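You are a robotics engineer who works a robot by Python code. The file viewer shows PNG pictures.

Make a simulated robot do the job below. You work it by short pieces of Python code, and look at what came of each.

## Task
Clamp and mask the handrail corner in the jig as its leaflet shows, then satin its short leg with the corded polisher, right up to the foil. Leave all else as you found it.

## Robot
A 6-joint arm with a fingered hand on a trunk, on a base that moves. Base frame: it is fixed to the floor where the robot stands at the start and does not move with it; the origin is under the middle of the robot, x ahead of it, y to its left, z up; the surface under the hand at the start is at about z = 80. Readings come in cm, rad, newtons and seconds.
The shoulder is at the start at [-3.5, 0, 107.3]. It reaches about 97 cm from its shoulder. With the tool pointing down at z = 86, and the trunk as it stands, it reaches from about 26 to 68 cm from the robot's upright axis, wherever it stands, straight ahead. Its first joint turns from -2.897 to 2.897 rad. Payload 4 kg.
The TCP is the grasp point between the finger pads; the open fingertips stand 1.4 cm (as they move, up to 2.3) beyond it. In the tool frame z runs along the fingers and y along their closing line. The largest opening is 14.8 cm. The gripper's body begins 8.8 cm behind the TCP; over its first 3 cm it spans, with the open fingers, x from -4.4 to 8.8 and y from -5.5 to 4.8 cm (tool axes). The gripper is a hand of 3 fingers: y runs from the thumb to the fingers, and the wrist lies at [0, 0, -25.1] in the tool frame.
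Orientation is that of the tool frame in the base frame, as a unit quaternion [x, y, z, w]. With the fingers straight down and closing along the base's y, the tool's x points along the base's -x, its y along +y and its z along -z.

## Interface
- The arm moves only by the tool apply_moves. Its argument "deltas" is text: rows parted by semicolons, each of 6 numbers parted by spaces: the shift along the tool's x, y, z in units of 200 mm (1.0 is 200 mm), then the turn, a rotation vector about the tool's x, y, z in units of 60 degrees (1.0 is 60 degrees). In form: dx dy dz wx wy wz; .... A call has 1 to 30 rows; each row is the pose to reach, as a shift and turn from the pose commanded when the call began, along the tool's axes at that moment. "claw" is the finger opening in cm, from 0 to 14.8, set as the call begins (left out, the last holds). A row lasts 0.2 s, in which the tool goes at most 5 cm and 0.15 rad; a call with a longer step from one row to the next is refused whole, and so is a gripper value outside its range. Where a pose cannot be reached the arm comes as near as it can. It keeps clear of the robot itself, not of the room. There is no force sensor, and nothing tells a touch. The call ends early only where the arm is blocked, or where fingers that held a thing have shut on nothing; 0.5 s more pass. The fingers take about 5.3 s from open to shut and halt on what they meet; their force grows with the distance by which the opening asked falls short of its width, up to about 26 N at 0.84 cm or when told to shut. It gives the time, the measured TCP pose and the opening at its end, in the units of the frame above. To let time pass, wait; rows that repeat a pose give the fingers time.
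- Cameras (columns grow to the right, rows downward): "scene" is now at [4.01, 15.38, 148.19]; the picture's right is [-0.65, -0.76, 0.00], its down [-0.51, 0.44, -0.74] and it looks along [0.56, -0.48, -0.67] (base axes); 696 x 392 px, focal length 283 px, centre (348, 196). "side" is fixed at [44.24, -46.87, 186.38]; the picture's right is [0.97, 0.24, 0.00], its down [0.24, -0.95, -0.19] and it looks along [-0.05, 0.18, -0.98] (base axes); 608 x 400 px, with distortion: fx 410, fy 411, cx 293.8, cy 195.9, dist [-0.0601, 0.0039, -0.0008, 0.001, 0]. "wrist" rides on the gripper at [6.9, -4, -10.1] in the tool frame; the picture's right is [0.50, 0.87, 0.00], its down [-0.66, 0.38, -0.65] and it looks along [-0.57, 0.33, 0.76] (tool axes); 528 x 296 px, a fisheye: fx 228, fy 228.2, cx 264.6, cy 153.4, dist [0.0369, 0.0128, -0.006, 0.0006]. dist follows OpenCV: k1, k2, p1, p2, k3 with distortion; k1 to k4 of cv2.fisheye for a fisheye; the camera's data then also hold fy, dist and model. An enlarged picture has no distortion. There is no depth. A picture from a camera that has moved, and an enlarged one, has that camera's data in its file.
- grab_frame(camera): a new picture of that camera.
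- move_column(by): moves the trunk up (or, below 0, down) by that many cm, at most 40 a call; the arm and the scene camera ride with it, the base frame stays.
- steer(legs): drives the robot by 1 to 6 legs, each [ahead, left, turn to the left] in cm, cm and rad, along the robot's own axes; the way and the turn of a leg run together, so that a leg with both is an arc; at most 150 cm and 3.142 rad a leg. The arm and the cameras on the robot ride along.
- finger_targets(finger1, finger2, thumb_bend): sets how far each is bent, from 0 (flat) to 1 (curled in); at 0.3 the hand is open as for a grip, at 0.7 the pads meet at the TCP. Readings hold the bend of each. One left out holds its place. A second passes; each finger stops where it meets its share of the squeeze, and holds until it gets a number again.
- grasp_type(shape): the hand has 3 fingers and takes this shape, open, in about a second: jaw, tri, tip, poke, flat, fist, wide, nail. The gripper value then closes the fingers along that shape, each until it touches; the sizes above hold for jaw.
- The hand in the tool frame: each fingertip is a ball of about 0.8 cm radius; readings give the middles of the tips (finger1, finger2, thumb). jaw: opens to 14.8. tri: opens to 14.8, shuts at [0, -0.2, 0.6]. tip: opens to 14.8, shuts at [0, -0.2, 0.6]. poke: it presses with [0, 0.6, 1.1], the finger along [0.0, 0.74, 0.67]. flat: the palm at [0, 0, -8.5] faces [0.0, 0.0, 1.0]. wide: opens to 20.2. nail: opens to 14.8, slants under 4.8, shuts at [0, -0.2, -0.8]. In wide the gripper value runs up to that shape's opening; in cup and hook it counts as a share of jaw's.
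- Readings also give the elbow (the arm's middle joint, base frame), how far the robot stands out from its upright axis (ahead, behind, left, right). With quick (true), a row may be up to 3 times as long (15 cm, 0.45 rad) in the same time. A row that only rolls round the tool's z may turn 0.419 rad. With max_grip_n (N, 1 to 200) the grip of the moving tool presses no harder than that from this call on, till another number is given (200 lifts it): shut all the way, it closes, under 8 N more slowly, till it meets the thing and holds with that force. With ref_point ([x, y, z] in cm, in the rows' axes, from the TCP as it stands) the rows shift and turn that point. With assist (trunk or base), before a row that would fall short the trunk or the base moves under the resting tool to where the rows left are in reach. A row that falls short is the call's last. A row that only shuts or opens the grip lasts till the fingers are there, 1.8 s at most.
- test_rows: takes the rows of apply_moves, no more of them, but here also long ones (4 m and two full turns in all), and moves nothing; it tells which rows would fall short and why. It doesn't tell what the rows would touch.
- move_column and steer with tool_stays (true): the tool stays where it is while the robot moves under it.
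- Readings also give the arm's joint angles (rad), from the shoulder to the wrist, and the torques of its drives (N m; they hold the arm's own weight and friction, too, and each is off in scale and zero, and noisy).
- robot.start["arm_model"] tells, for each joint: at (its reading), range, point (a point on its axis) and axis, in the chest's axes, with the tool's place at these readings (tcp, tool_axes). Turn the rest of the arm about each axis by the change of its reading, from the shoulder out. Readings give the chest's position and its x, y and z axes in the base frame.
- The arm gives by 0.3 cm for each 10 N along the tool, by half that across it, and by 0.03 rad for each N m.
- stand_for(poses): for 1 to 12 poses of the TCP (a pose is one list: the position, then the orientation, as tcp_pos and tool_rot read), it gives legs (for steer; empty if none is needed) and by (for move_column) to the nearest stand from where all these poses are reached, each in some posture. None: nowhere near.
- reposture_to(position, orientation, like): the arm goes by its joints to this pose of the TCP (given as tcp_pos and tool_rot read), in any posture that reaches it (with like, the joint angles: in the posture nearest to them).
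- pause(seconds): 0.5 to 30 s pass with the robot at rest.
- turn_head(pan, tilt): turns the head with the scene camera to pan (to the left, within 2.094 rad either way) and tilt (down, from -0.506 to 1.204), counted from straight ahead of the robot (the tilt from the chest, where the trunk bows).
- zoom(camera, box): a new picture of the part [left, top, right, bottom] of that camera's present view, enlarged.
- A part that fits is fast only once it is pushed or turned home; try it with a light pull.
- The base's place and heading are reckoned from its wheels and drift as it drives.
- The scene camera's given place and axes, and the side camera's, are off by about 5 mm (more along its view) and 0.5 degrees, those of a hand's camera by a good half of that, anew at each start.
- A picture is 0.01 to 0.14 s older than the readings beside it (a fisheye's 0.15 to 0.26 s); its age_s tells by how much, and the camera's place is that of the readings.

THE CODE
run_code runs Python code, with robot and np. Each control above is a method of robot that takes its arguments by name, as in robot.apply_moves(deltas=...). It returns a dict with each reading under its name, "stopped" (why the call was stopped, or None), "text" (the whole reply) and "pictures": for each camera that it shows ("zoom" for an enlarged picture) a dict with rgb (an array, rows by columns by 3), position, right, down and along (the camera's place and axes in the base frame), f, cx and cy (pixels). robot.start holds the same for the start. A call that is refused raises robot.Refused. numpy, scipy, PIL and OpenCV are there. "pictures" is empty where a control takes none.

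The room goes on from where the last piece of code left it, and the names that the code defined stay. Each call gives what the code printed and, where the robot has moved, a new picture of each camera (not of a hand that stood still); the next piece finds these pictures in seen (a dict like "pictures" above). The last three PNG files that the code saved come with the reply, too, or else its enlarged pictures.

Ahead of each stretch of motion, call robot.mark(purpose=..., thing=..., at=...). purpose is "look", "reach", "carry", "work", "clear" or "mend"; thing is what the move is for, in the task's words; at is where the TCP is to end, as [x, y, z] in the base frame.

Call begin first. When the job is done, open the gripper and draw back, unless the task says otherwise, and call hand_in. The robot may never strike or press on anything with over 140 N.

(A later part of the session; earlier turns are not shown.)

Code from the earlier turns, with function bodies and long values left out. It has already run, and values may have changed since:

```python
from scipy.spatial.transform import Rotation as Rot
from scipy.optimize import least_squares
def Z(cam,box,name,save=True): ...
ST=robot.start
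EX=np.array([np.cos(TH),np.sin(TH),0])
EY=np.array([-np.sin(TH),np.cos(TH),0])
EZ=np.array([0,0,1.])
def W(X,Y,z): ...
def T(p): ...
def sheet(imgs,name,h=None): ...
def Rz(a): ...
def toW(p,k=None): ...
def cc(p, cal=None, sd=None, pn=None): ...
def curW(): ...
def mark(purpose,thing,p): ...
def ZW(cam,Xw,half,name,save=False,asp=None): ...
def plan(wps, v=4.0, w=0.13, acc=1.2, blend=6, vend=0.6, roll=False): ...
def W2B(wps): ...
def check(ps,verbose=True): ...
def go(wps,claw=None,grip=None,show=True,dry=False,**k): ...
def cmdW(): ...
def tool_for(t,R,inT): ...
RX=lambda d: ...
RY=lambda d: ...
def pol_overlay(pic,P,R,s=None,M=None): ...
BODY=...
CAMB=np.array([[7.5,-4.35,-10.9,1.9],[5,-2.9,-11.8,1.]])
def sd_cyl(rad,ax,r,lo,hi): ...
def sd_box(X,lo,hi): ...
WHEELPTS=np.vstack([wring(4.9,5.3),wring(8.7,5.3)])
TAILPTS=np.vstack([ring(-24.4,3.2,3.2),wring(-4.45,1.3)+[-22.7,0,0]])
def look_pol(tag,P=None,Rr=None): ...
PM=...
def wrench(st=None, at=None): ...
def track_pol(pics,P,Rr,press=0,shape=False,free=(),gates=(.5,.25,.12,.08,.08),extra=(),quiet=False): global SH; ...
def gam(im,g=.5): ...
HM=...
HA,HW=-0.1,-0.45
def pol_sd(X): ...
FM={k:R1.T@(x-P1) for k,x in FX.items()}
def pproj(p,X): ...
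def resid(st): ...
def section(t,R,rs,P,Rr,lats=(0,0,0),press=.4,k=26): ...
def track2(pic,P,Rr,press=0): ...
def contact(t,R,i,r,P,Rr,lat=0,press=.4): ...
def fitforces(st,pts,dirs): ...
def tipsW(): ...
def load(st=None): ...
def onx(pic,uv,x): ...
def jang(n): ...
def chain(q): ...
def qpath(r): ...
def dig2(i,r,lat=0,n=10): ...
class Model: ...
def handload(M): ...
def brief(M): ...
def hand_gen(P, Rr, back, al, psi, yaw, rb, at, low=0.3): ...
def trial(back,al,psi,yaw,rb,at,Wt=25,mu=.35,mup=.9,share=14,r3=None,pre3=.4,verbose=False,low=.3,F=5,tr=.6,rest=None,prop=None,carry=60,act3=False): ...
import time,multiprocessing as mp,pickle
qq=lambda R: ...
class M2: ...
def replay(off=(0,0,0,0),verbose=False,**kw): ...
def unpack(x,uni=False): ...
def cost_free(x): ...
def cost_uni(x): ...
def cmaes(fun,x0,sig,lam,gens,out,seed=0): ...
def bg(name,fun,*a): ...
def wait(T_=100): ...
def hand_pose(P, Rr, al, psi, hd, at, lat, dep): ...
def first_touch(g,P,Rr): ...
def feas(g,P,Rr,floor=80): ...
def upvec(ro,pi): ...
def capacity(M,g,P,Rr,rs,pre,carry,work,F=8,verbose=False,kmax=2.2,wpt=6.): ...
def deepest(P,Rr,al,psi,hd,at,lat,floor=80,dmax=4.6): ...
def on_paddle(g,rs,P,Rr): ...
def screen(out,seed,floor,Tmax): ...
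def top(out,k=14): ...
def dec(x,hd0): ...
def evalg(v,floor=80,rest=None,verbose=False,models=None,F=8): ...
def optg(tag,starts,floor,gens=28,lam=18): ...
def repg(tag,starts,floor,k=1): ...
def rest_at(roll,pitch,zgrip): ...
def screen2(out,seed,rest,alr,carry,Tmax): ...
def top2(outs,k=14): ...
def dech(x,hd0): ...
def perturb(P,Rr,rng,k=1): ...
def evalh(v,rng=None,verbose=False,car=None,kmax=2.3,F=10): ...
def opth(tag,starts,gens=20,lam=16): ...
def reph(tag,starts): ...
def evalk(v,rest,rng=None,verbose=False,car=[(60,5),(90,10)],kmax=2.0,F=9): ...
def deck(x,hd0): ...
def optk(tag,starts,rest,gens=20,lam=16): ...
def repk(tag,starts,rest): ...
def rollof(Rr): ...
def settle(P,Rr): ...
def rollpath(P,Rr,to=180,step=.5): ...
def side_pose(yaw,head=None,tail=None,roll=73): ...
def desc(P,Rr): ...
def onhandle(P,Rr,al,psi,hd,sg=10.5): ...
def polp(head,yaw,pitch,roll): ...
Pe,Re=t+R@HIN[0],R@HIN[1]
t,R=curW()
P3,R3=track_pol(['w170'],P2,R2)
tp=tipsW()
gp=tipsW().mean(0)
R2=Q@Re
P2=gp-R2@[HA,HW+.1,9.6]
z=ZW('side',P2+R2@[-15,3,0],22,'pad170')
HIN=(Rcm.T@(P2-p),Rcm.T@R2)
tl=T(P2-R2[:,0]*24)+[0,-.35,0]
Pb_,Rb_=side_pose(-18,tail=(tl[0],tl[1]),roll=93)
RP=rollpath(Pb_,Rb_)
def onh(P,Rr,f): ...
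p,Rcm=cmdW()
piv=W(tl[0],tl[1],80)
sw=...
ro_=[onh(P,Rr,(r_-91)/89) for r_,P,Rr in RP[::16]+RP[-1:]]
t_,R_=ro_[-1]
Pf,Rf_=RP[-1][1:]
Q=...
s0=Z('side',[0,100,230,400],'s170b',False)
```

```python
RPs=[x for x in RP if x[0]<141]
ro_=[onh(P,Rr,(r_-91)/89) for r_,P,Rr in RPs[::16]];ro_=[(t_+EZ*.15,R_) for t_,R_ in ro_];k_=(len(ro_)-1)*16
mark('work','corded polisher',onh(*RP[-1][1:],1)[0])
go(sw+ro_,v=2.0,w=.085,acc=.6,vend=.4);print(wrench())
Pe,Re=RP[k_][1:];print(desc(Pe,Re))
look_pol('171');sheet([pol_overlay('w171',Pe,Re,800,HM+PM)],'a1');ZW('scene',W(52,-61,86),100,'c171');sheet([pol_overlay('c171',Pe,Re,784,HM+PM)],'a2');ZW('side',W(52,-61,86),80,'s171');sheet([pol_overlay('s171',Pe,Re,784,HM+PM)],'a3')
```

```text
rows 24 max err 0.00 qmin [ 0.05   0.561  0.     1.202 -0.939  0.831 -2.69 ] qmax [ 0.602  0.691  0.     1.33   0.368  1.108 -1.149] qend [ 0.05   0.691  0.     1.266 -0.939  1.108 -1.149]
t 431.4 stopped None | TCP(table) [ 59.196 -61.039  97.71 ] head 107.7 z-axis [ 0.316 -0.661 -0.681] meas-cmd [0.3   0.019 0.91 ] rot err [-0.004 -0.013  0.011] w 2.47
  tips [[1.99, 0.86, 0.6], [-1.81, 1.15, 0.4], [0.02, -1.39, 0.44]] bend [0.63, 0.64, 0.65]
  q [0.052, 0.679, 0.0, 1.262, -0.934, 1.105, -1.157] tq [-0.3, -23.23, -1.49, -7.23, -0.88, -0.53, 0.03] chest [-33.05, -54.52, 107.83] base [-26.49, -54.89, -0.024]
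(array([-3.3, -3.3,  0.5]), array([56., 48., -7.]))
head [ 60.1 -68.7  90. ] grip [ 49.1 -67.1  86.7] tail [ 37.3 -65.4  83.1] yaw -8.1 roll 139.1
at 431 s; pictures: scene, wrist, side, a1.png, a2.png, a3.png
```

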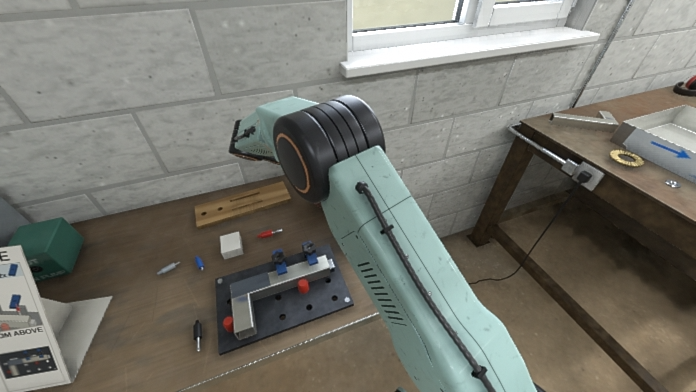

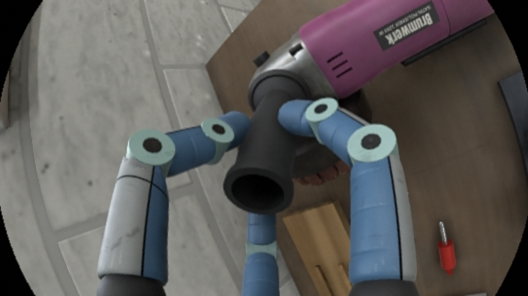

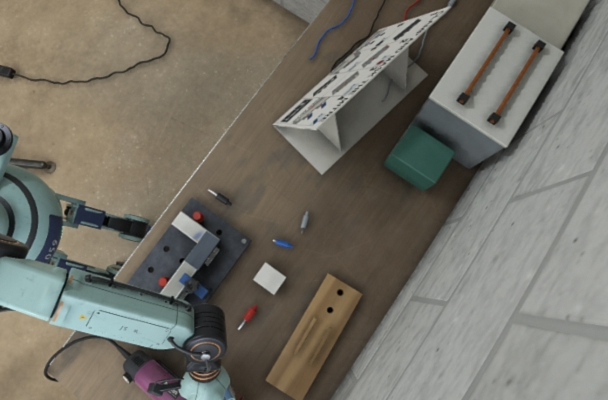

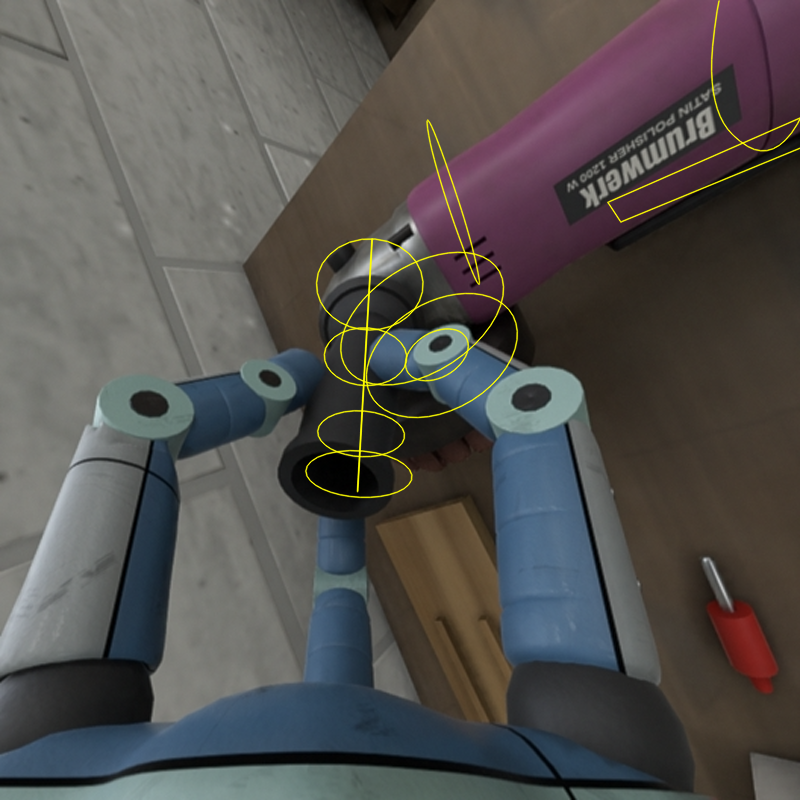

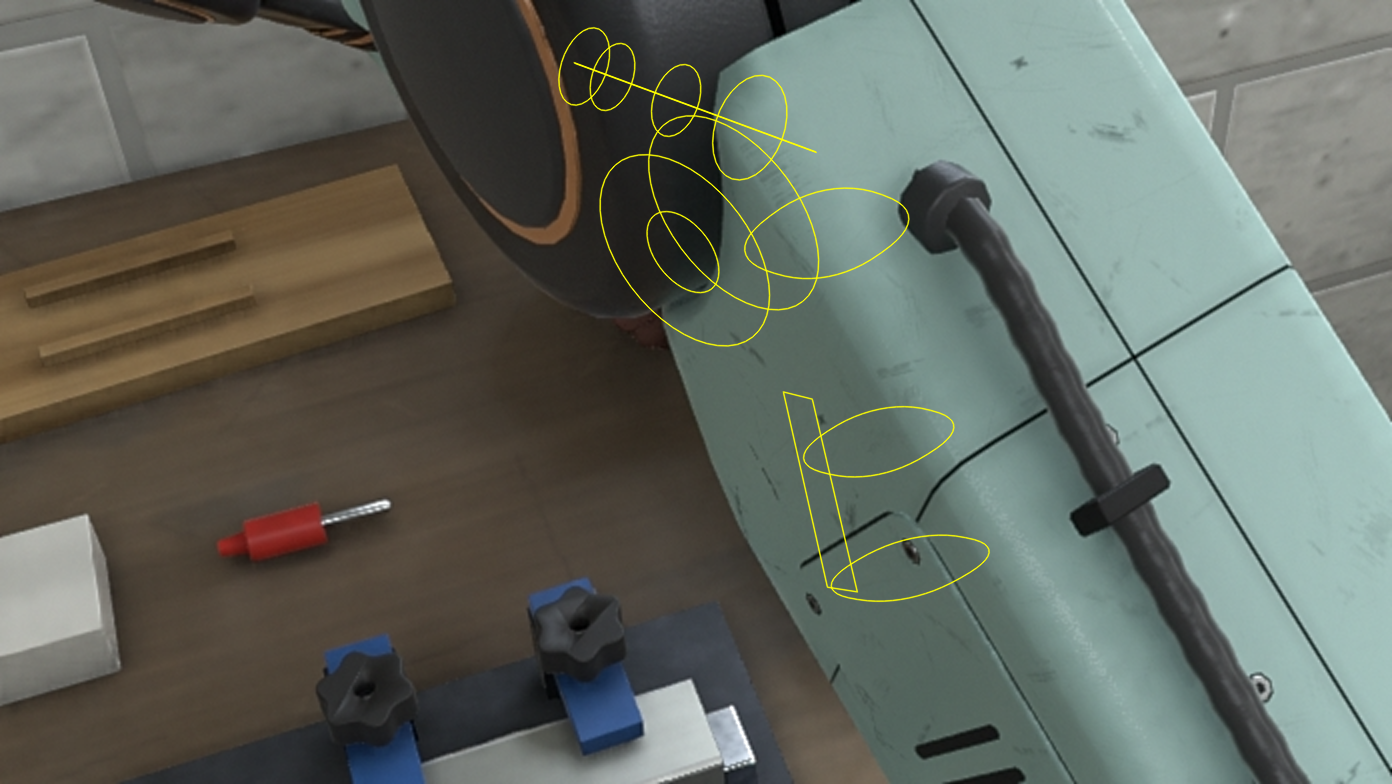

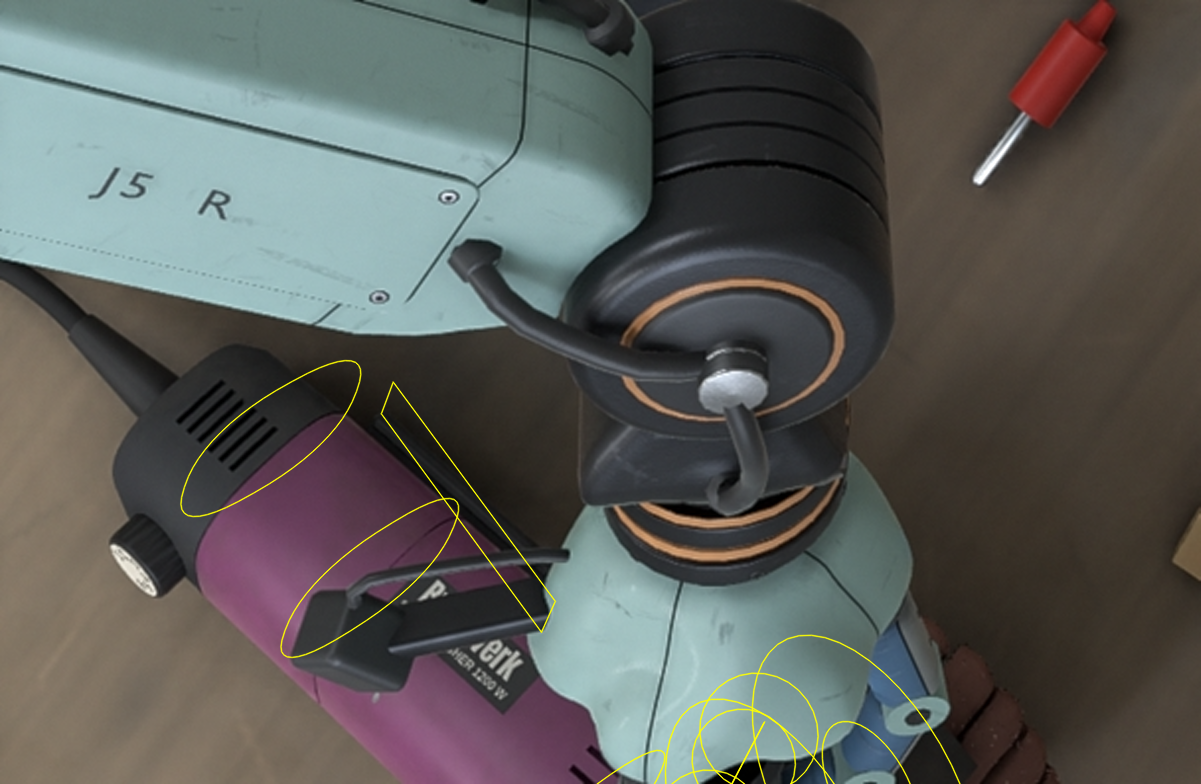

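```python
print({k:np.round(v,2).tolist() for k,v in FM.items()},HA,HW)
def pnp(pic,pts,P,Rr,scale):
    cam=cc(pic)
    def un(x): return P+x[:3],Rot.from_rotvec(x[3:]/10).as_matrix()@Rr
    def f(x):
        Pp,Q=un(x);return np.r_[np.concatenate([pproj(cam,Pp+Q@np.array(X))[0]-np.array(uv)*scale for X,uv in pts]),x*.1]
    r=least_squares(f,np.zeros(6));print('px',r.fun[:-6].round(1));return un(r.x)
sc=cc('w171')['rgb'].shape[0]/800
P3,R3=pnp('w171',[(FM['LrS'],(727,67)),(FM['LrB'],(735,137)),(FM['LfS'],(555,184)),(FM['LfB'],(570,226)),((HA,HW,14),(336,478))],Pe,Re,sc);print(desc(P3,R3))
P3,R3=track2('w171',P3,R3);print(desc(P3,R3),(P3+TAILPTS@R3.T)[:,2].min(),(P3+WHEELPTS@R3.T)[:,2].min());print(((tipsW()-P3)@R3).round(2))
sheet([pol_overlay('w171',P3,R3,1000,HM+PM)],'a1');sheet([pol_overlay('s171',P3,R3,700,HM+PM)],'a2')
z=ZW('side',P3+R3@[-21.6,-4.5,0],9,'dial');sheet([z['rgb']],'a3',600)
```

```text
{'LrB': [-14.23, 0.83, 3.16], 'LrS': [-14.22, -0.84, 3.2], 'LfB': [-9.09, 0.81, 3.14], 'LfS': [-9.06, -0.82, 3.2], 'Bfu': [-10.89, 3.11, 0.66], 'Bru': [-20.03, 3.04, 0.74], 'Pfu': [-10.68, 3.9, 0.81], 'Pfl': [-10.68, 4.01, -0.63], 'Pru': [-19.88, 3.89, 0.83], 'Prl': [-19.94, 3.88, -0.81], 'hub': [-0.1, 8.76, -0.04], 'v1f': [-4.96, 0.71, 3.43], 'v1r': [-6.33, 0.71, 3.4], 'v2f': [-4.96, -0.0, 3.45], 'v2r': [-6.33, -0.0, 3.39], 'v3f': [-4.96, -0.7, 3.51], 'v3r': [-6.32, -0.71, 3.41], 'r1a': [-21.12, 0.86, 3.08], 'r1b': [-21.11, -0.88, 3.07], 'r6a': [-23.64, 0.87, 3.06], 'r6b': [-23.63, -0.89, 3.03], 'Lm': [-11.6, 0.0, 3.17]} -0.1 -0.45
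px [ 0.5  5.4 -1.4 -5.2  1.6  0.1  0.6 -1.7 -0.9  0.7]
head [ 61.7 -66.5  89.9] grip [ 50.8 -66.8  86. ] tail [ 39.  -67.2  81.9] yaw 1.8 roll 125.4
res 0.007 {'w171': [123, 0, 0]} axis@grip [ 50.411 -66.637  86.893] a [0.962 0.048 0.27 ] roll 125.0
features {'LrS': 0.7, 'LrB': 0.3, 'LfS': 0.2, 'LfB': 0.2, 'Lm': 0.2}
head [ 61.8 -66.1  90.1] grip [ 50.7 -66.6  87. ] tail [ 38.7 -67.2  83.6] yaw 2.8 roll 125.0 80.2460036642052 80.85817708548677
[[-2.27 -0.39  8.7 ]
 [ 1.12  1.33  8.98]
 [ 0.36 -1.69  9.28]]
at 431 s; pictures: a1.png, a2.png, a3.png
```

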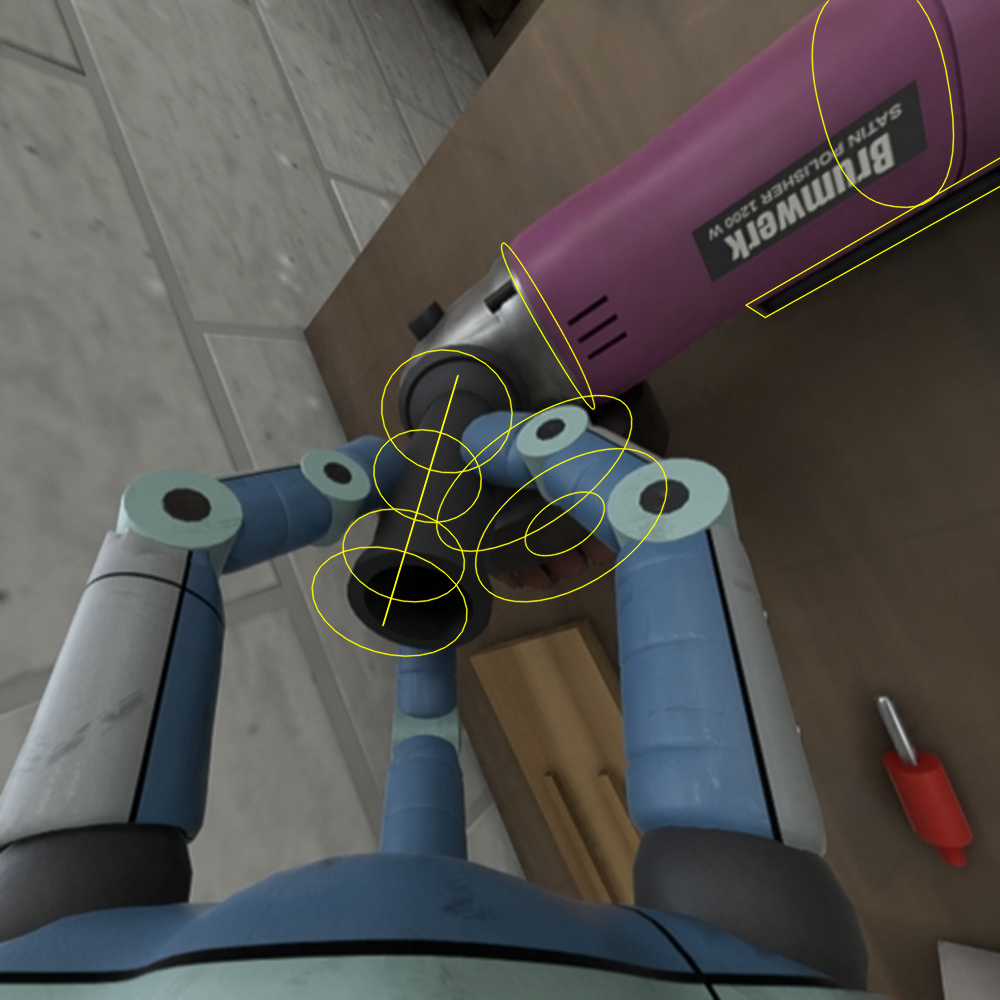

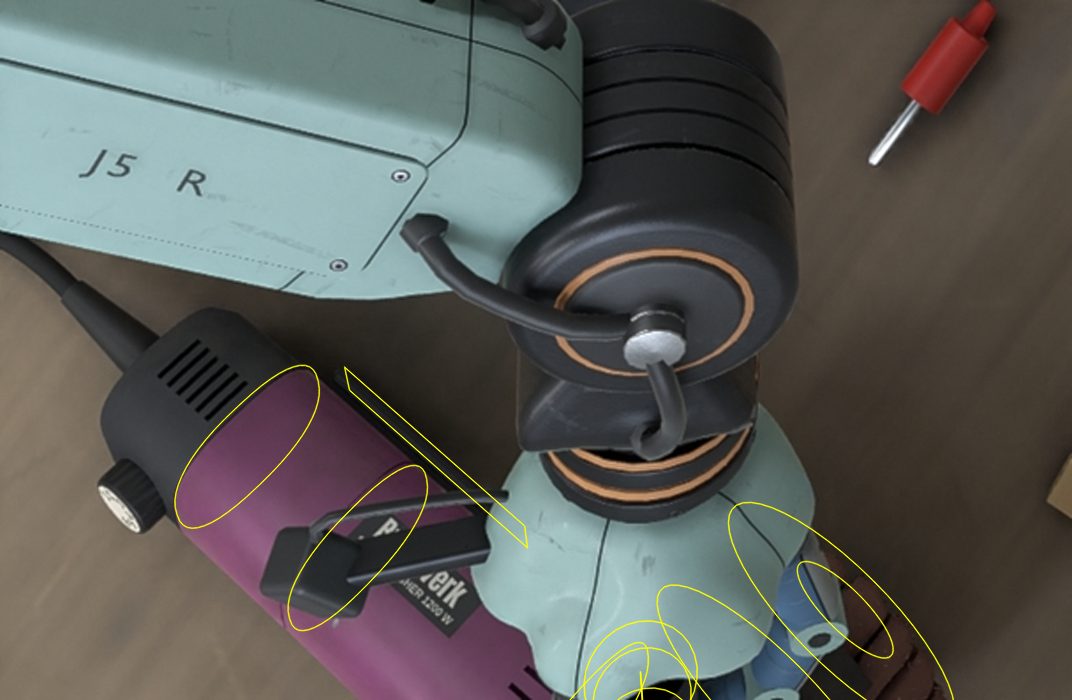

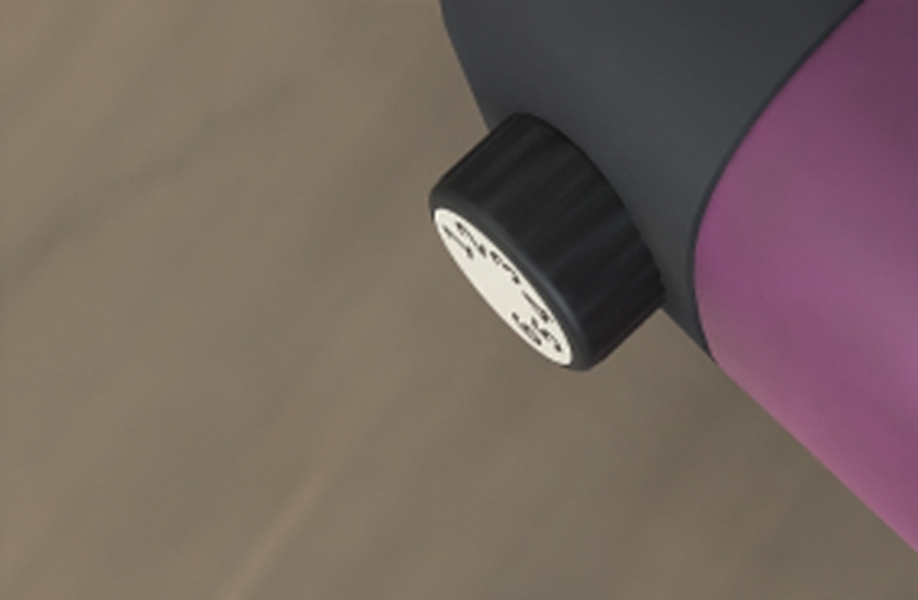

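```python
gp=tipsW().mean(0)
def by_grip(gp,yaw,roll,sg=9.5):
    Q=Rz(np.radians(yaw))@RY(-15)@RX(-roll)@np.c_[EX,EZ,-EY];P,Q=settle(gp-Q@[HA,HW+.1,sg],Q)[:2];e=gp-(P+Q@[HA,HW+.1,sg]);return P+e*[1,1,0],Q,e[2]
for ro in (124,127,130):
    P4_,R4_,ez=by_grip(gp,1.5,ro);print(desc(P4_,R4_),ez)
P4_,R4_,ez=by_grip(gp,1.5,127)
sheet([pol_overlay('w171',P4_,R4_,700,HM+PM),pol_overlay('s171',P4_,R4_,700,HM+PM)],'a1',700)
RP=rollpath(P4_,R4_);Pf,Rf_=RP[-1][1:];print(desc(Pf,Rf_))
def env_sd(Xw):
    X=np.c_[Xw@EX,Xw@EY,Xw[:,2]];k=lambda x,y,r,z0,z1:sd_cyl(np.hypot(X[:,0]-x,X[:,1]-y),X[:,2],r,z0,z1)
    return dict(knob1=k(39.49,-44.08,1.8,85,88.3),knob2=k(39.5,-52.12,1.8,85,88.3),strap1=sd_box(X,[35,-45.6,81],[43.7,-42.5,86.2]),strap2=sd_box(X,[35,-53.7,81],[43.7,-50.6,86.2]),long=sd_box(X,[34,-57,81],[38,-31.6,85.28]),short=sd_box(X,[25.7,-35.55,81],[34,-31.6,85.28]),
        plate=sd_box(X,[24.3,-58,79],[43.7,-27,81.41]),pinF=k(32.6,-48.1,1.3,81,84.4),pinA=k(29.3,-30.3,1.3,81,84.4),block=sd_box(X,[50,-34.6,80],[56.5,-29.5,84]),plug=sd_box(X,[54,-47.5,80],[56.5,-39.5,81.8]),tray=sd_box(X,[66.8,-52.4,80],[77,-22,83]),bench=sd_box(X,[21,-84.1,70],[90,50,80]))
def cylpts(c,ax,r,h):
    u=np.cross(ax,[.3,.5,.8]);u/=np.linalg.norm(u);v=np.cross(ax,u);th=np.linspace(0,2*np.pi,16,endpoint=False)
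    return np.array([np.r_[c+ax*z_+(r-.5)*(np.cos(a)*u+np.sin(a)*v),.5] for z_ in np.linspace(-h+.5,h-.5,5) for a in th])
def handW(t,R,rs,elbow=None):
    o={n:np.c_[t+S[:,:3]@R.T,S[:,3]] for n,S in [('f1',dig2(0,rs[0])),('f2',dig2(1,rs[1])),('th',dig2(2,rs[2])),('body',BODY),('cam',CAMB)]};wr=t-R[:,2]*25.1
    o['neck']=cylpts(t-R[:,2]*20,R[:,2],3.4,5)
    if elbow is not None:
        f=(wr-elbow)/np.linalg.norm(wr-elbow);ax=np.cross(f,R[:,2]);ax/=np.linalg.norm(ax);o['wrist']=cylpts(wr,ax,3.5,4.5);o['fore']=cylpts(wr-f*12,f,4.8,8)
    return o
def env_clear(parts,lim=2.):
    out={}
    for n,S in parts.items():
        d={k:round(float((v-S[:,3]).min()),2) for k,v in env_sd(S[:,:3]).items()};d={k:v for k,v in d.items() if v<lim}
        if d: out[n]=d
    return out
print(T(W(1,2,3)),W(1,2,3)@EX)
for al,psi in [(115,-2),(115,6),(122,-2),(122,6),(130,0)]:
    gB=hand_pose(Pf,Rf_,al,psi,122,-11.4,-1,4.6);print(al,psi,T(gB[0]-gB[1][:,2]*25.1),env_clear(handW(*gB,[8.2,4.3,8.2],W(20,-50,126))),env_clear(handW(gB[0]+Rf_[:,2]*7,gB[1],[8.2,4.3,8.2],W(20,-46,126))))
```

```text
head [ 61.5 -66.2  89.2] grip [ 50.4 -66.5  86.3] tail [ 38.3 -66.8  83.1] yaw 1.5 roll 124.1 0.27542754693526206
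head [ 61.5 -66.6  89.4] grip [ 50.4 -66.9  86.4] tail [ 38.3 -67.2  83.1] yaw 1.5 roll 127.0 0.35398921496576463
head [ 61.5 -67.   89.5] grip [ 50.4 -67.3  86.5] tail [ 38.4 -67.6  83.1] yaw 1.5 roll 129.9 0.4722251112736302
head [ 59.9 -57.9  89.8] grip [ 49.3 -61.1  86.6] tail [ 37.8 -64.5  83.1] yaw 16.7 roll 180.1
[1. 2. 3.] 1.0
115 -2 [ 41.005 -44.606  95.608] {'f2': {'bench': 1.0}, 'body': {'knob2': 1.29, 'strap2': 0.73}, 'neck': {'knob2': 1.69}} {'f1': {'knob2': 0.8}, 'f2': {'strap2': 1.69, 'bench': 0.99}, 'body': {'knob1': 0.29, 'knob2': -0.42, 'strap1': 1.0, 'strap2': -0.03}, 'neck': {'knob1': 0.72}}
115 6 [ 43.671 -43.903  96.367] {'f2': {'bench': 0.8}, 'body': {'strap2': 1.33}} {'f1': {'knob2': 1.07}, 'f2': {'bench': 0.79}, 'body': {'knob1': 1.27, 'knob2': 0.54, 'strap1': 1.03, 'strap2': 0.59}, 'neck': {'knob1': 1.67}}
122 -2 [ 40.803 -46.022  97.664] {'f2': {'bench': 0.65}, 'body': {'strap2': 1.28}} {'f1': {'knob2': 1.21}, 'f2': {'strap2': 1.57, 'bench': 0.64}, 'body': {'knob1': 1.34, 'knob2': -0.28, 'strap1': 1.68, 'strap2': 0.35}, 'neck': {'knob1': 1.79}}
122 6 [ 43.471 -45.312  98.413] {'f2': {'bench': 0.45}, 'body': {'strap2': 1.82}} {'f1': {'knob2': 1.5}, 'f2': {'bench': 0.44}, 'body': {'knob2': 0.64, 'strap1': 1.71, 'strap2': 0.92}}
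130 0 [ 41.371 -47.711 100.015] {'f2': {'bench': 0.29}} {'f1': {'knob2': 1.78}, 'f2': {'strap2': 1.68, 'bench': 0.28}, 'body': {'knob2': 0.28, 'strap2': 1.01}}
at 431 s; pictures: a1.png
```

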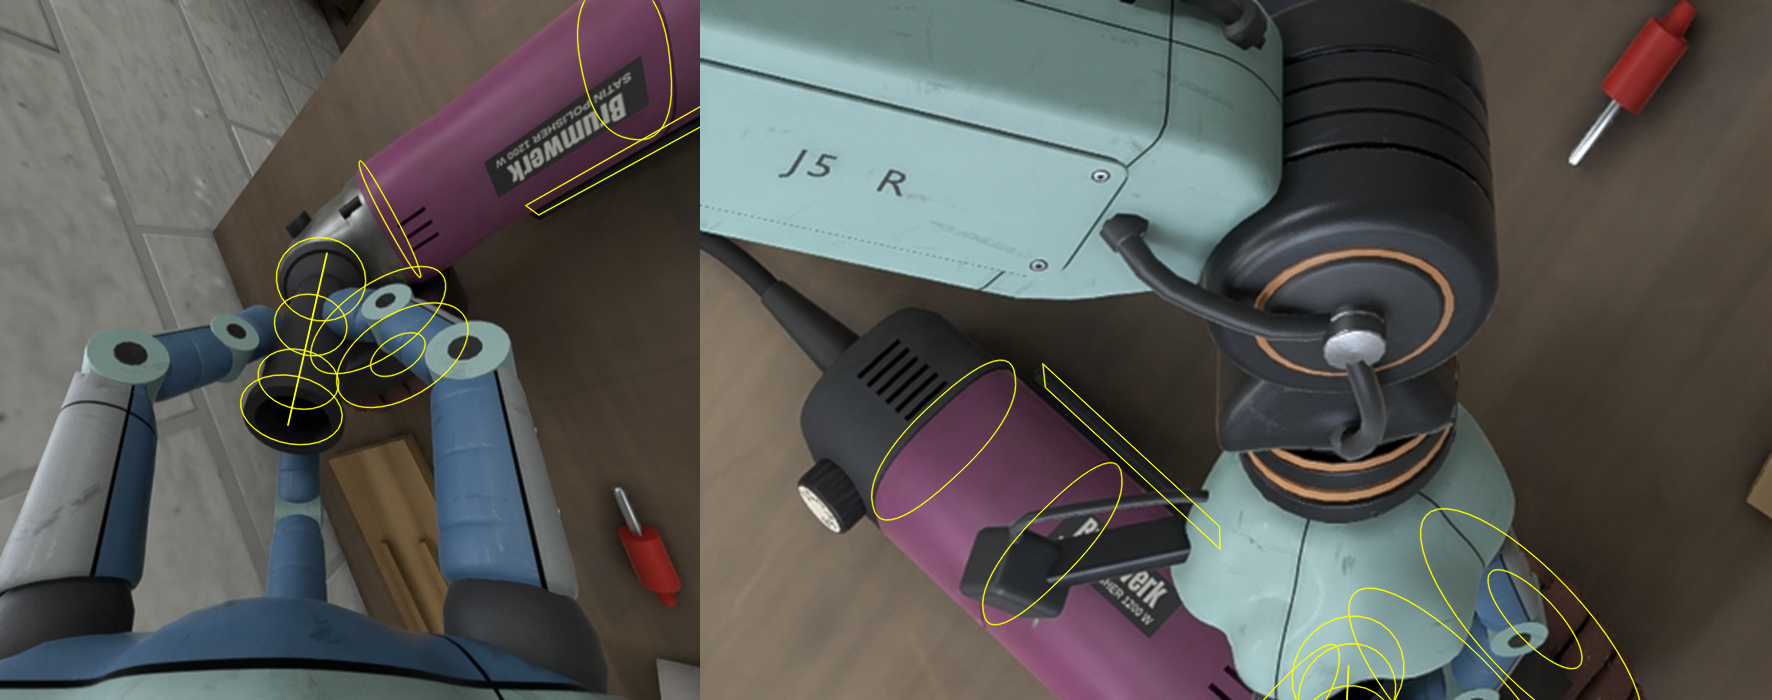

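```python
ENS=[dict(mu=.5,mup=.5,Wt=25.5,Mo=182,wc=.5,ks=1.5,kl=13,t2=2.5,st=19.5,sf=12,rb=2.93),
     dict(mu=.38,mup=.8,Wt=25,Mo=186,wc=1.5,ks=1.4,kl=12,t2=1.5,st=19,sf=11,rb=2.88),
     dict(mu=.42,mup=.42,Wt=24,Mo=195,wc=1.0,ks=1.1,kl=10,t2=1.8,st=24,sf=13,rb=2.9)]
MS=[M2(**e) for e in ENS];ELB=W(20,-50,126)
def jigmin(g,rs):
    S=np.vstack(list(handW(*g,rs,ELB).values()));d=env_sd(S[:,:3]);return min((v-S[:,3]).min() for k,v in d.items() if k!='bench'),(d['bench']-S[:,3]).min()
def polmin(g,rs,P,Rr):
    o=[]
    for S in [dig2(0,rs[0]),dig2(1,rs[1]),dig2(2,rs[2]),np.vstack([BODY,CAMB])]: o.append(min((v-S[:,3]).min() for v in pol_sd((g[0]+S[:,:3]@g[1].T-P)@Rr).values()))
    return np.array(o)
JL=np.array([105,-12,100,-13.5,-2.5,3,1.5,1.5,1.5]);JH=np.array([150,16,145,-11.2,1,5.1,5,5,5])
def evalj(v,rng=None,verbose=False,car=[(180,-15),(135,-8),(90,5)],kmax=2.4):
    g=hand_pose(Pf,Rf_,*v[:6]);pen,rs=feas(g,Pf,Rf_,80.3);ro=[10.9,rs[1]+.3,10.9];jm,bm=jigmin(g,ro);pm=polmin(g,ro,Pf,Rf_)
    pen+=max(0,1.3-jm)+max(0,.15-pm[0])+max(0,.15-pm[2])+max(0,.3-pm[3])+max(0,contact(*g,1,rs[1],Pf,Rf_,press=0)['dp']-.15)
    if pen>0: return -pen,None
    C=[]
    for M in MS:
        Pp,Rp=perturb(Pf,Rf_,rng) if rng else (Pf,Rf_);r2=feas(g,Pp,Rp)[1]
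        C.append(capacity(M,g,Pp,Rp,r2,r2-rs+v[6:9],car,(90,5),verbose=verbose,F=10,kmax=kmax))
        if min(C[0])<1.1 and not verbose: return min(C[0])*.8,(jm,bm,rs,np.array(C))
    C=np.array(C);return float(np.mean(np.maximum(C,.05)**-4.)**-.25),(jm,bm,rs,C)
def optj(out,v0,seed):
    rng=np.random.default_rng(seed);cmaes(lambda x:-evalj(JL+(JH-JL)*x,rng)[0],(np.array(v0)-JL)/(JH-JL),.12,18,20,out,seed)
bg('a',optj,'oj_a.pk',[118,3,122,-11.5,-1,4.5,4,3.5,3.7],1);bg('b',optj,'oj_b.pk',[126,0,122,-11.5,-1.2,4.4,4,3.5,3.7],2)
wait(290)
def repj():
    for fn in ['oj_a.pk','oj_b.pk']:
        H,m_,sg_=pickle.load(open(fn,'rb'));H.sort(key=lambda h:h[0])
        for x in (np.clip(m_,0,1),H[0][1],H[1][1]):
            v=JL+(JH-JL)*x;s,o=evalj(v);print(len(H),'%.2f'%s,v.round(2).tolist(),o and (round(o[0],2),round(o[1],2),o[2].round(1).tolist(),o[3].T.round(2).tolist()))
repj()
```

```text
360 1.44 [112.77, 7.01, 124.79, -11.2, -1.13, 4.27, 4.67, 2.41, 3.58] (np.float64(1.5), np.float64(0.75), [5.2, 4.6, 1.9], [[1.74, 1.71, 1.95], [1.53, 1.38, 1.83], [1.81, 1.09, 2.4], [1.87, 1.49, 1.06]])
360 1.43 [115.73, 7.98, 126.82, -11.2, -1.15, 4.48, 4.88, 2.49, 3.38] (np.float64(1.85), np.float64(0.63), [6.1, 4.5, 1.6], [[1.91, 1.83, 2.01], [1.6, 1.57, 1.98], [1.56, 1.04, 2.4], [1.75, 1.46, 1.03]])
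360 1.44 [113.85, 4.72, 125.37, -11.2, -1.27, 4.39, 4.77, 2.25, 3.8] (np.float64(1.46), np.float64(0.67), [4.6, 4.8, 1.4], [[1.82, 1.75, 1.91], [1.54, 1.42, 1.76], [1.77, 1.12, 2.1], [1.78, 1.5, 1.03]])
360 1.23 [115.18, 2.83, 128.1, -11.2, -1.5, 4.29, 4.38, 3.93, 3.74] (np.float64(1.54), np.float64(0.57), [4.8, 5.3, 0.8], [[1.27, 1.45, 1.18], [1.29, 1.15, 1.35], [1.46, 1.15, 1.78], [1.47, 1.08, 0.99]])
360 1.30 [119.05, -3.85, 126.8, -11.2, -1.41, 4.48, 4.36, 3.64, 3.58] (np.float64(1.34), np.float64(0.63), [4.5, 5.0, 1.2], [[1.72, 1.64, 1.72], [1.92, 1.92, 1.66], [2.4, 2.4, 1.89], [1.39, 1.09, 0.8]])
360 1.42 [110.45, 4.6, 126.83, -11.2, -1.47, 4.52, 4.07, 3.69, 3.88] (np.float64(1.42), np.float64(0.77), [4.3, 5.1, 0.7], [[1.77, 1.81, 1.79], [1.49, 1.42, 1.56], [1.79, 1.13, 2.4], [1.49, 1.44, 1.05]])
at 431 s; pictures: none, as the robot has not moved
```

```python
v=np.array([115.7,6,124,-11.3,-1.1,4.6,4.6,3,3.5]);g=hand_pose(Pf,Rf_,*v[:6]);pen,rs=feas(g,Pf,Rf_,80.3);print(pen,rs)
for M in MS[1:]:
    print(np.round(capacity(M,g,Pf,Rf_,rs,v[6:9],[(90,5)],(90,5),verbose=True,F=8,kmax=2.4),2))
sheet([section(*g,[4.5,4.3,2.2],Pf,Rf_)],'a1',620)
```

```text
0 [4.8 4.3 2.3]
closed headz 89.68 roll -180 al 116 psi 6.2 pad 0.43 [[-13.3, -0.2, -5.8], [-11.7, 4.7, -3.7], [-10.4, 0.4, -5.8]] r [2.02, 4.0, 1.5] z [0.7, 0.8, 0.7]
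      {'m0-barrel': '11/0.33', 'm1-paddle': '43/0.22', 'p2-barrel': '24/0.34'}
k=1 e=0.24 headz 89.53 roll -179 al 117 psi 2.6 pad 0.43 [[-12.9, 0.0, -5.9], [-11.3, 4.9, -3.6], [-10.1, 0.5, -5.9]] r [1.89, 4.04, 1.56] z [0.7, 0.8, 0.7]
      {'p0-barrel': '22/0.38', 'm1-paddle': '48/0.14', 'p2-barrel': '34/0.38'}
end 1.63 headz 88.74 roll -179 al 121 psi -11.7 pad 0.44 [[-11.5, 0.6, -6.4], [-9.9, 5.2, -3.4], [-8.8, 0.7, -5.9]] r [1.64, 4.19, 1.78] z [0.7, 0.8, 0.9]
      {'p0-barrel': '28/0.38', 'm1-paddle': '56/0.34', 'm2-barrel': '45/0.16'}
k=1 e=0.04 headz 89.66 roll -180 al 116 psi 6.7 pad 0.42 [[-13.2, -0.3, -5.8], [-11.7, 4.6, -3.7], [-10.4, 0.4, -5.8]] r [2.0, 3.9, 1.57] z [0.7, 0.8, 0.7]
      {'p0-barrel': '5/0.38', 'm0-barrel': '10/0.38', 'm1-paddle': '37/0.20', 'p2-barrel': '29/0.36'}
end 2.40 headz 89.23 roll 171 al 106 psi 9.9 pad 0.42 [[-13.6, -2.1, -5.0], [-11.8, 4.4, -3.7], [-11.0, -0.7, -5.3]] r [2.17, 4.41, 1.51] z [0.7, 0.9, 0.9]
      {'m0-barrel': '27/0.38', 'm1-paddle': '35/0.03', 'm2-barrel': '45/0.38'}
[1.63 2.4 ]
closed headz 89.65 roll 180 al 115 psi 6.1 pad 0.43 [[-13.0, -0.2, -5.8], [-11.7, 4.7, -3.7], [-10.3, 0.3, -5.9]] r [1.85, 4.06, 1.53] z [0.7, 0.8, 0.7]
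      {'p0-barrel': '15/0.42', 'm1-paddle': '43/0.24', 'p2-barrel': '23/0.42'}
k=1 e=0.02 headz 89.63 roll -180 al 116 psi 6.1 pad 0.43 [[-13.0, -0.3, -5.8], [-11.7, 4.8, -3.7], [-10.3, 0.3, -5.9]] r [1.81, 4.11, 1.55] z [0.7, 0.8, 0.8]
      {'p0-barrel': '16/0.27', 'm1-paddle': '46/0.15', 'p2-barrel': '35/0.42'}
end 2.40 headz 89.14 roll 175 al 113 psi -1.7 pad 0.43 [[-12.3, -0.7, -5.8], [-10.8, 4.7, -3.8], [-9.7, -0.1, -5.8]] r [1.63, 4.2, 1.86] z [0.6, 0.9, 0.9]
      {'p0-barrel': '20/0.42', 'm1-paddle': '50/0.34', 'p2-barrel': '17/0.42', 'm2-barrel': '36/0.42'}
k=1 e=0.15 headz 89.61 roll 179 al 114 psi 8.2 pad 0.42 [[-13.0, -0.6, -5.8], [-11.9, 4.6, -3.7], [-10.6, 0.2, -5.8]] r [1.76, 4.03, 1.46] z [0.7, 0.8, 0.8]
      {'m0-barrel': '16/0.42', 'm1-paddle': '37/0.37', 'p2-barrel': '30/0.37'}
end 1.64 headz 89.39 roll 176 al 108 psi 20.6 pad 0.43 [[-13.8, -2.1, -4.9], [-12.6, 4.6, -3.5], [-12.3, -0.3, -5.0]] r [1.86, 4.71, 0.49] z [0.7, 1.0, 0.8]
      {'m1-paddle': '41/0.31', 'p2-barrel': '39/0.22'}
[2.4  1.64]
at 431 s; pictures: a1.png
```

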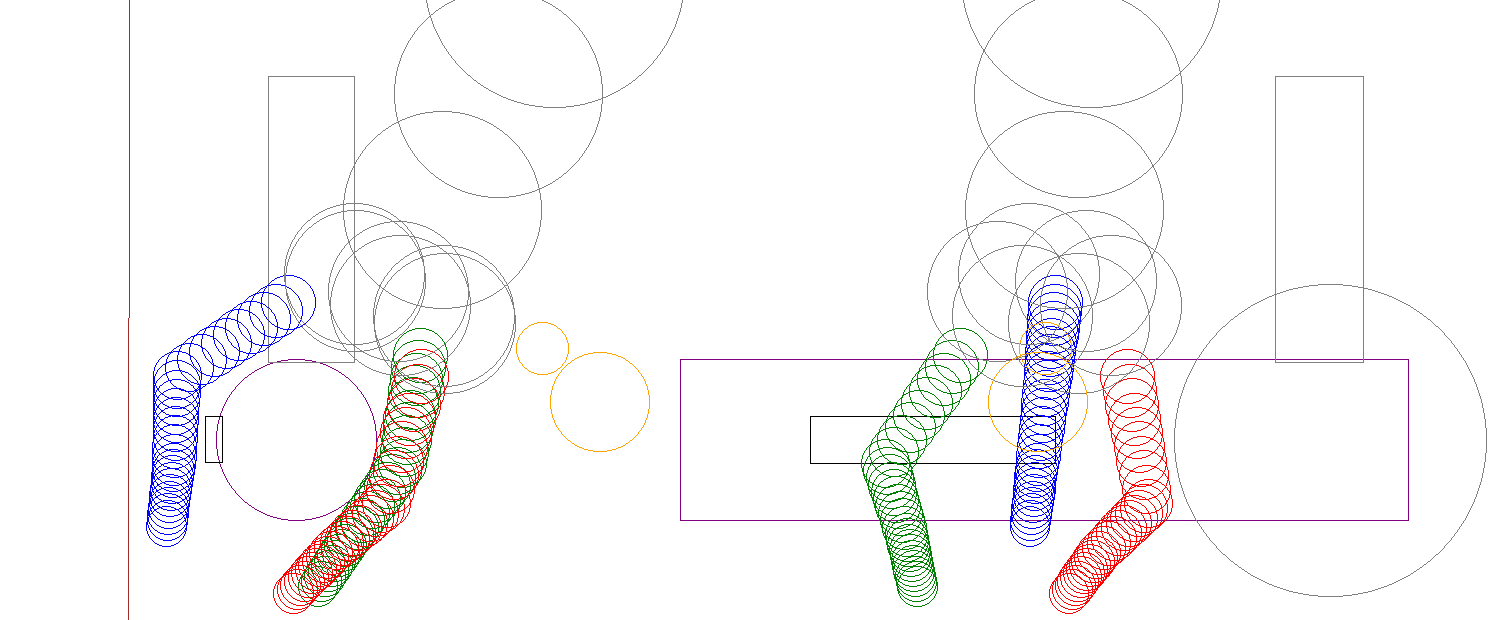

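```python
t,R=curW();p,Rcm=cmdW();off=p-t;HIN=(Rcm.T@(P4_+EZ*.3-t),Rcm.T@R4_)
def onh(P,Rr,f):
    t_,R_=tool_for(P,Rr,HIN);c=t_+R_[:,2]*.6;Q=Rot.from_rotvec(Rr[:,0]*np.radians(-5*f)).as_matrix();return c+Q@(t_-c)+off+EZ*.3*(1-f),Q@R_
ro_=[onh(P,Rr,(r_-127)/53) for r_,P,Rr in RP[14:-6:14]+RP[-1:]]
print(RP[-1][2].T@-ro_[-1][1][:,2],T(ro_[-1][0]))
mark('work','corded polisher',ro_[-1][0]-off)
go(ro_,v=1.8,w=.08,acc=.5,vend=.3);print(wrench())
look_pol('172');sheet([pol_overlay('w172',Pf,Rf_,900,HM+PM)],'a1');ZW('scene',W(52,-57,86),100,'c172');sheet([pol_overlay('c172',Pf,Rf_,784,HM+PM)],'a2');ZW('side',W(52,-57,86),80,'s172');sheet([pol_overlay('s172',Pf,Rf_,784,HM+PM)],'a3')
```

```text
[-0.101  0.187  0.977] [ 56.615 -48.334  89.346]
rows 18 max err 0.00 qmin [-0.226  0.699  0.     0.476 -1.66   1.118 -1.154] qmax [ 0.044  1.508  0.     1.262 -0.952  1.895 -0.951] qend [-0.226  1.508  0.     0.476 -1.66   1.895 -1.154]
t 435.4 stopped None | TCP(table) [ 56.892 -48.367  90.76 ] head -98.9 z-axis [ 0.327 -0.926  0.189] meas-cmd [ 0.277 -0.031  1.414] rot err [-0.02  -0.005  0.025] w 2.53
  tips [[1.83, 1.01, 0.59], [-1.98, 1.0, 0.36], [0.04, -1.34, 0.4]] bend [0.63, 0.63, 0.65]
  q [-0.227, 1.466, 0.0, 0.51, -1.646, 1.881, -1.134] tq [2.37, 15.94, -1.42, 14.83, 0.69, 0.92, 0.17] chest [-33.32, -54.68, 107.68] base [-26.46, -54.89, -0.024]
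(array([20.3, 13.1, 55.5]), array([1157.,  326., -552.]))
at 435 s; pictures: scene, wrist, side, a1.png, a2.png, a3.png
```

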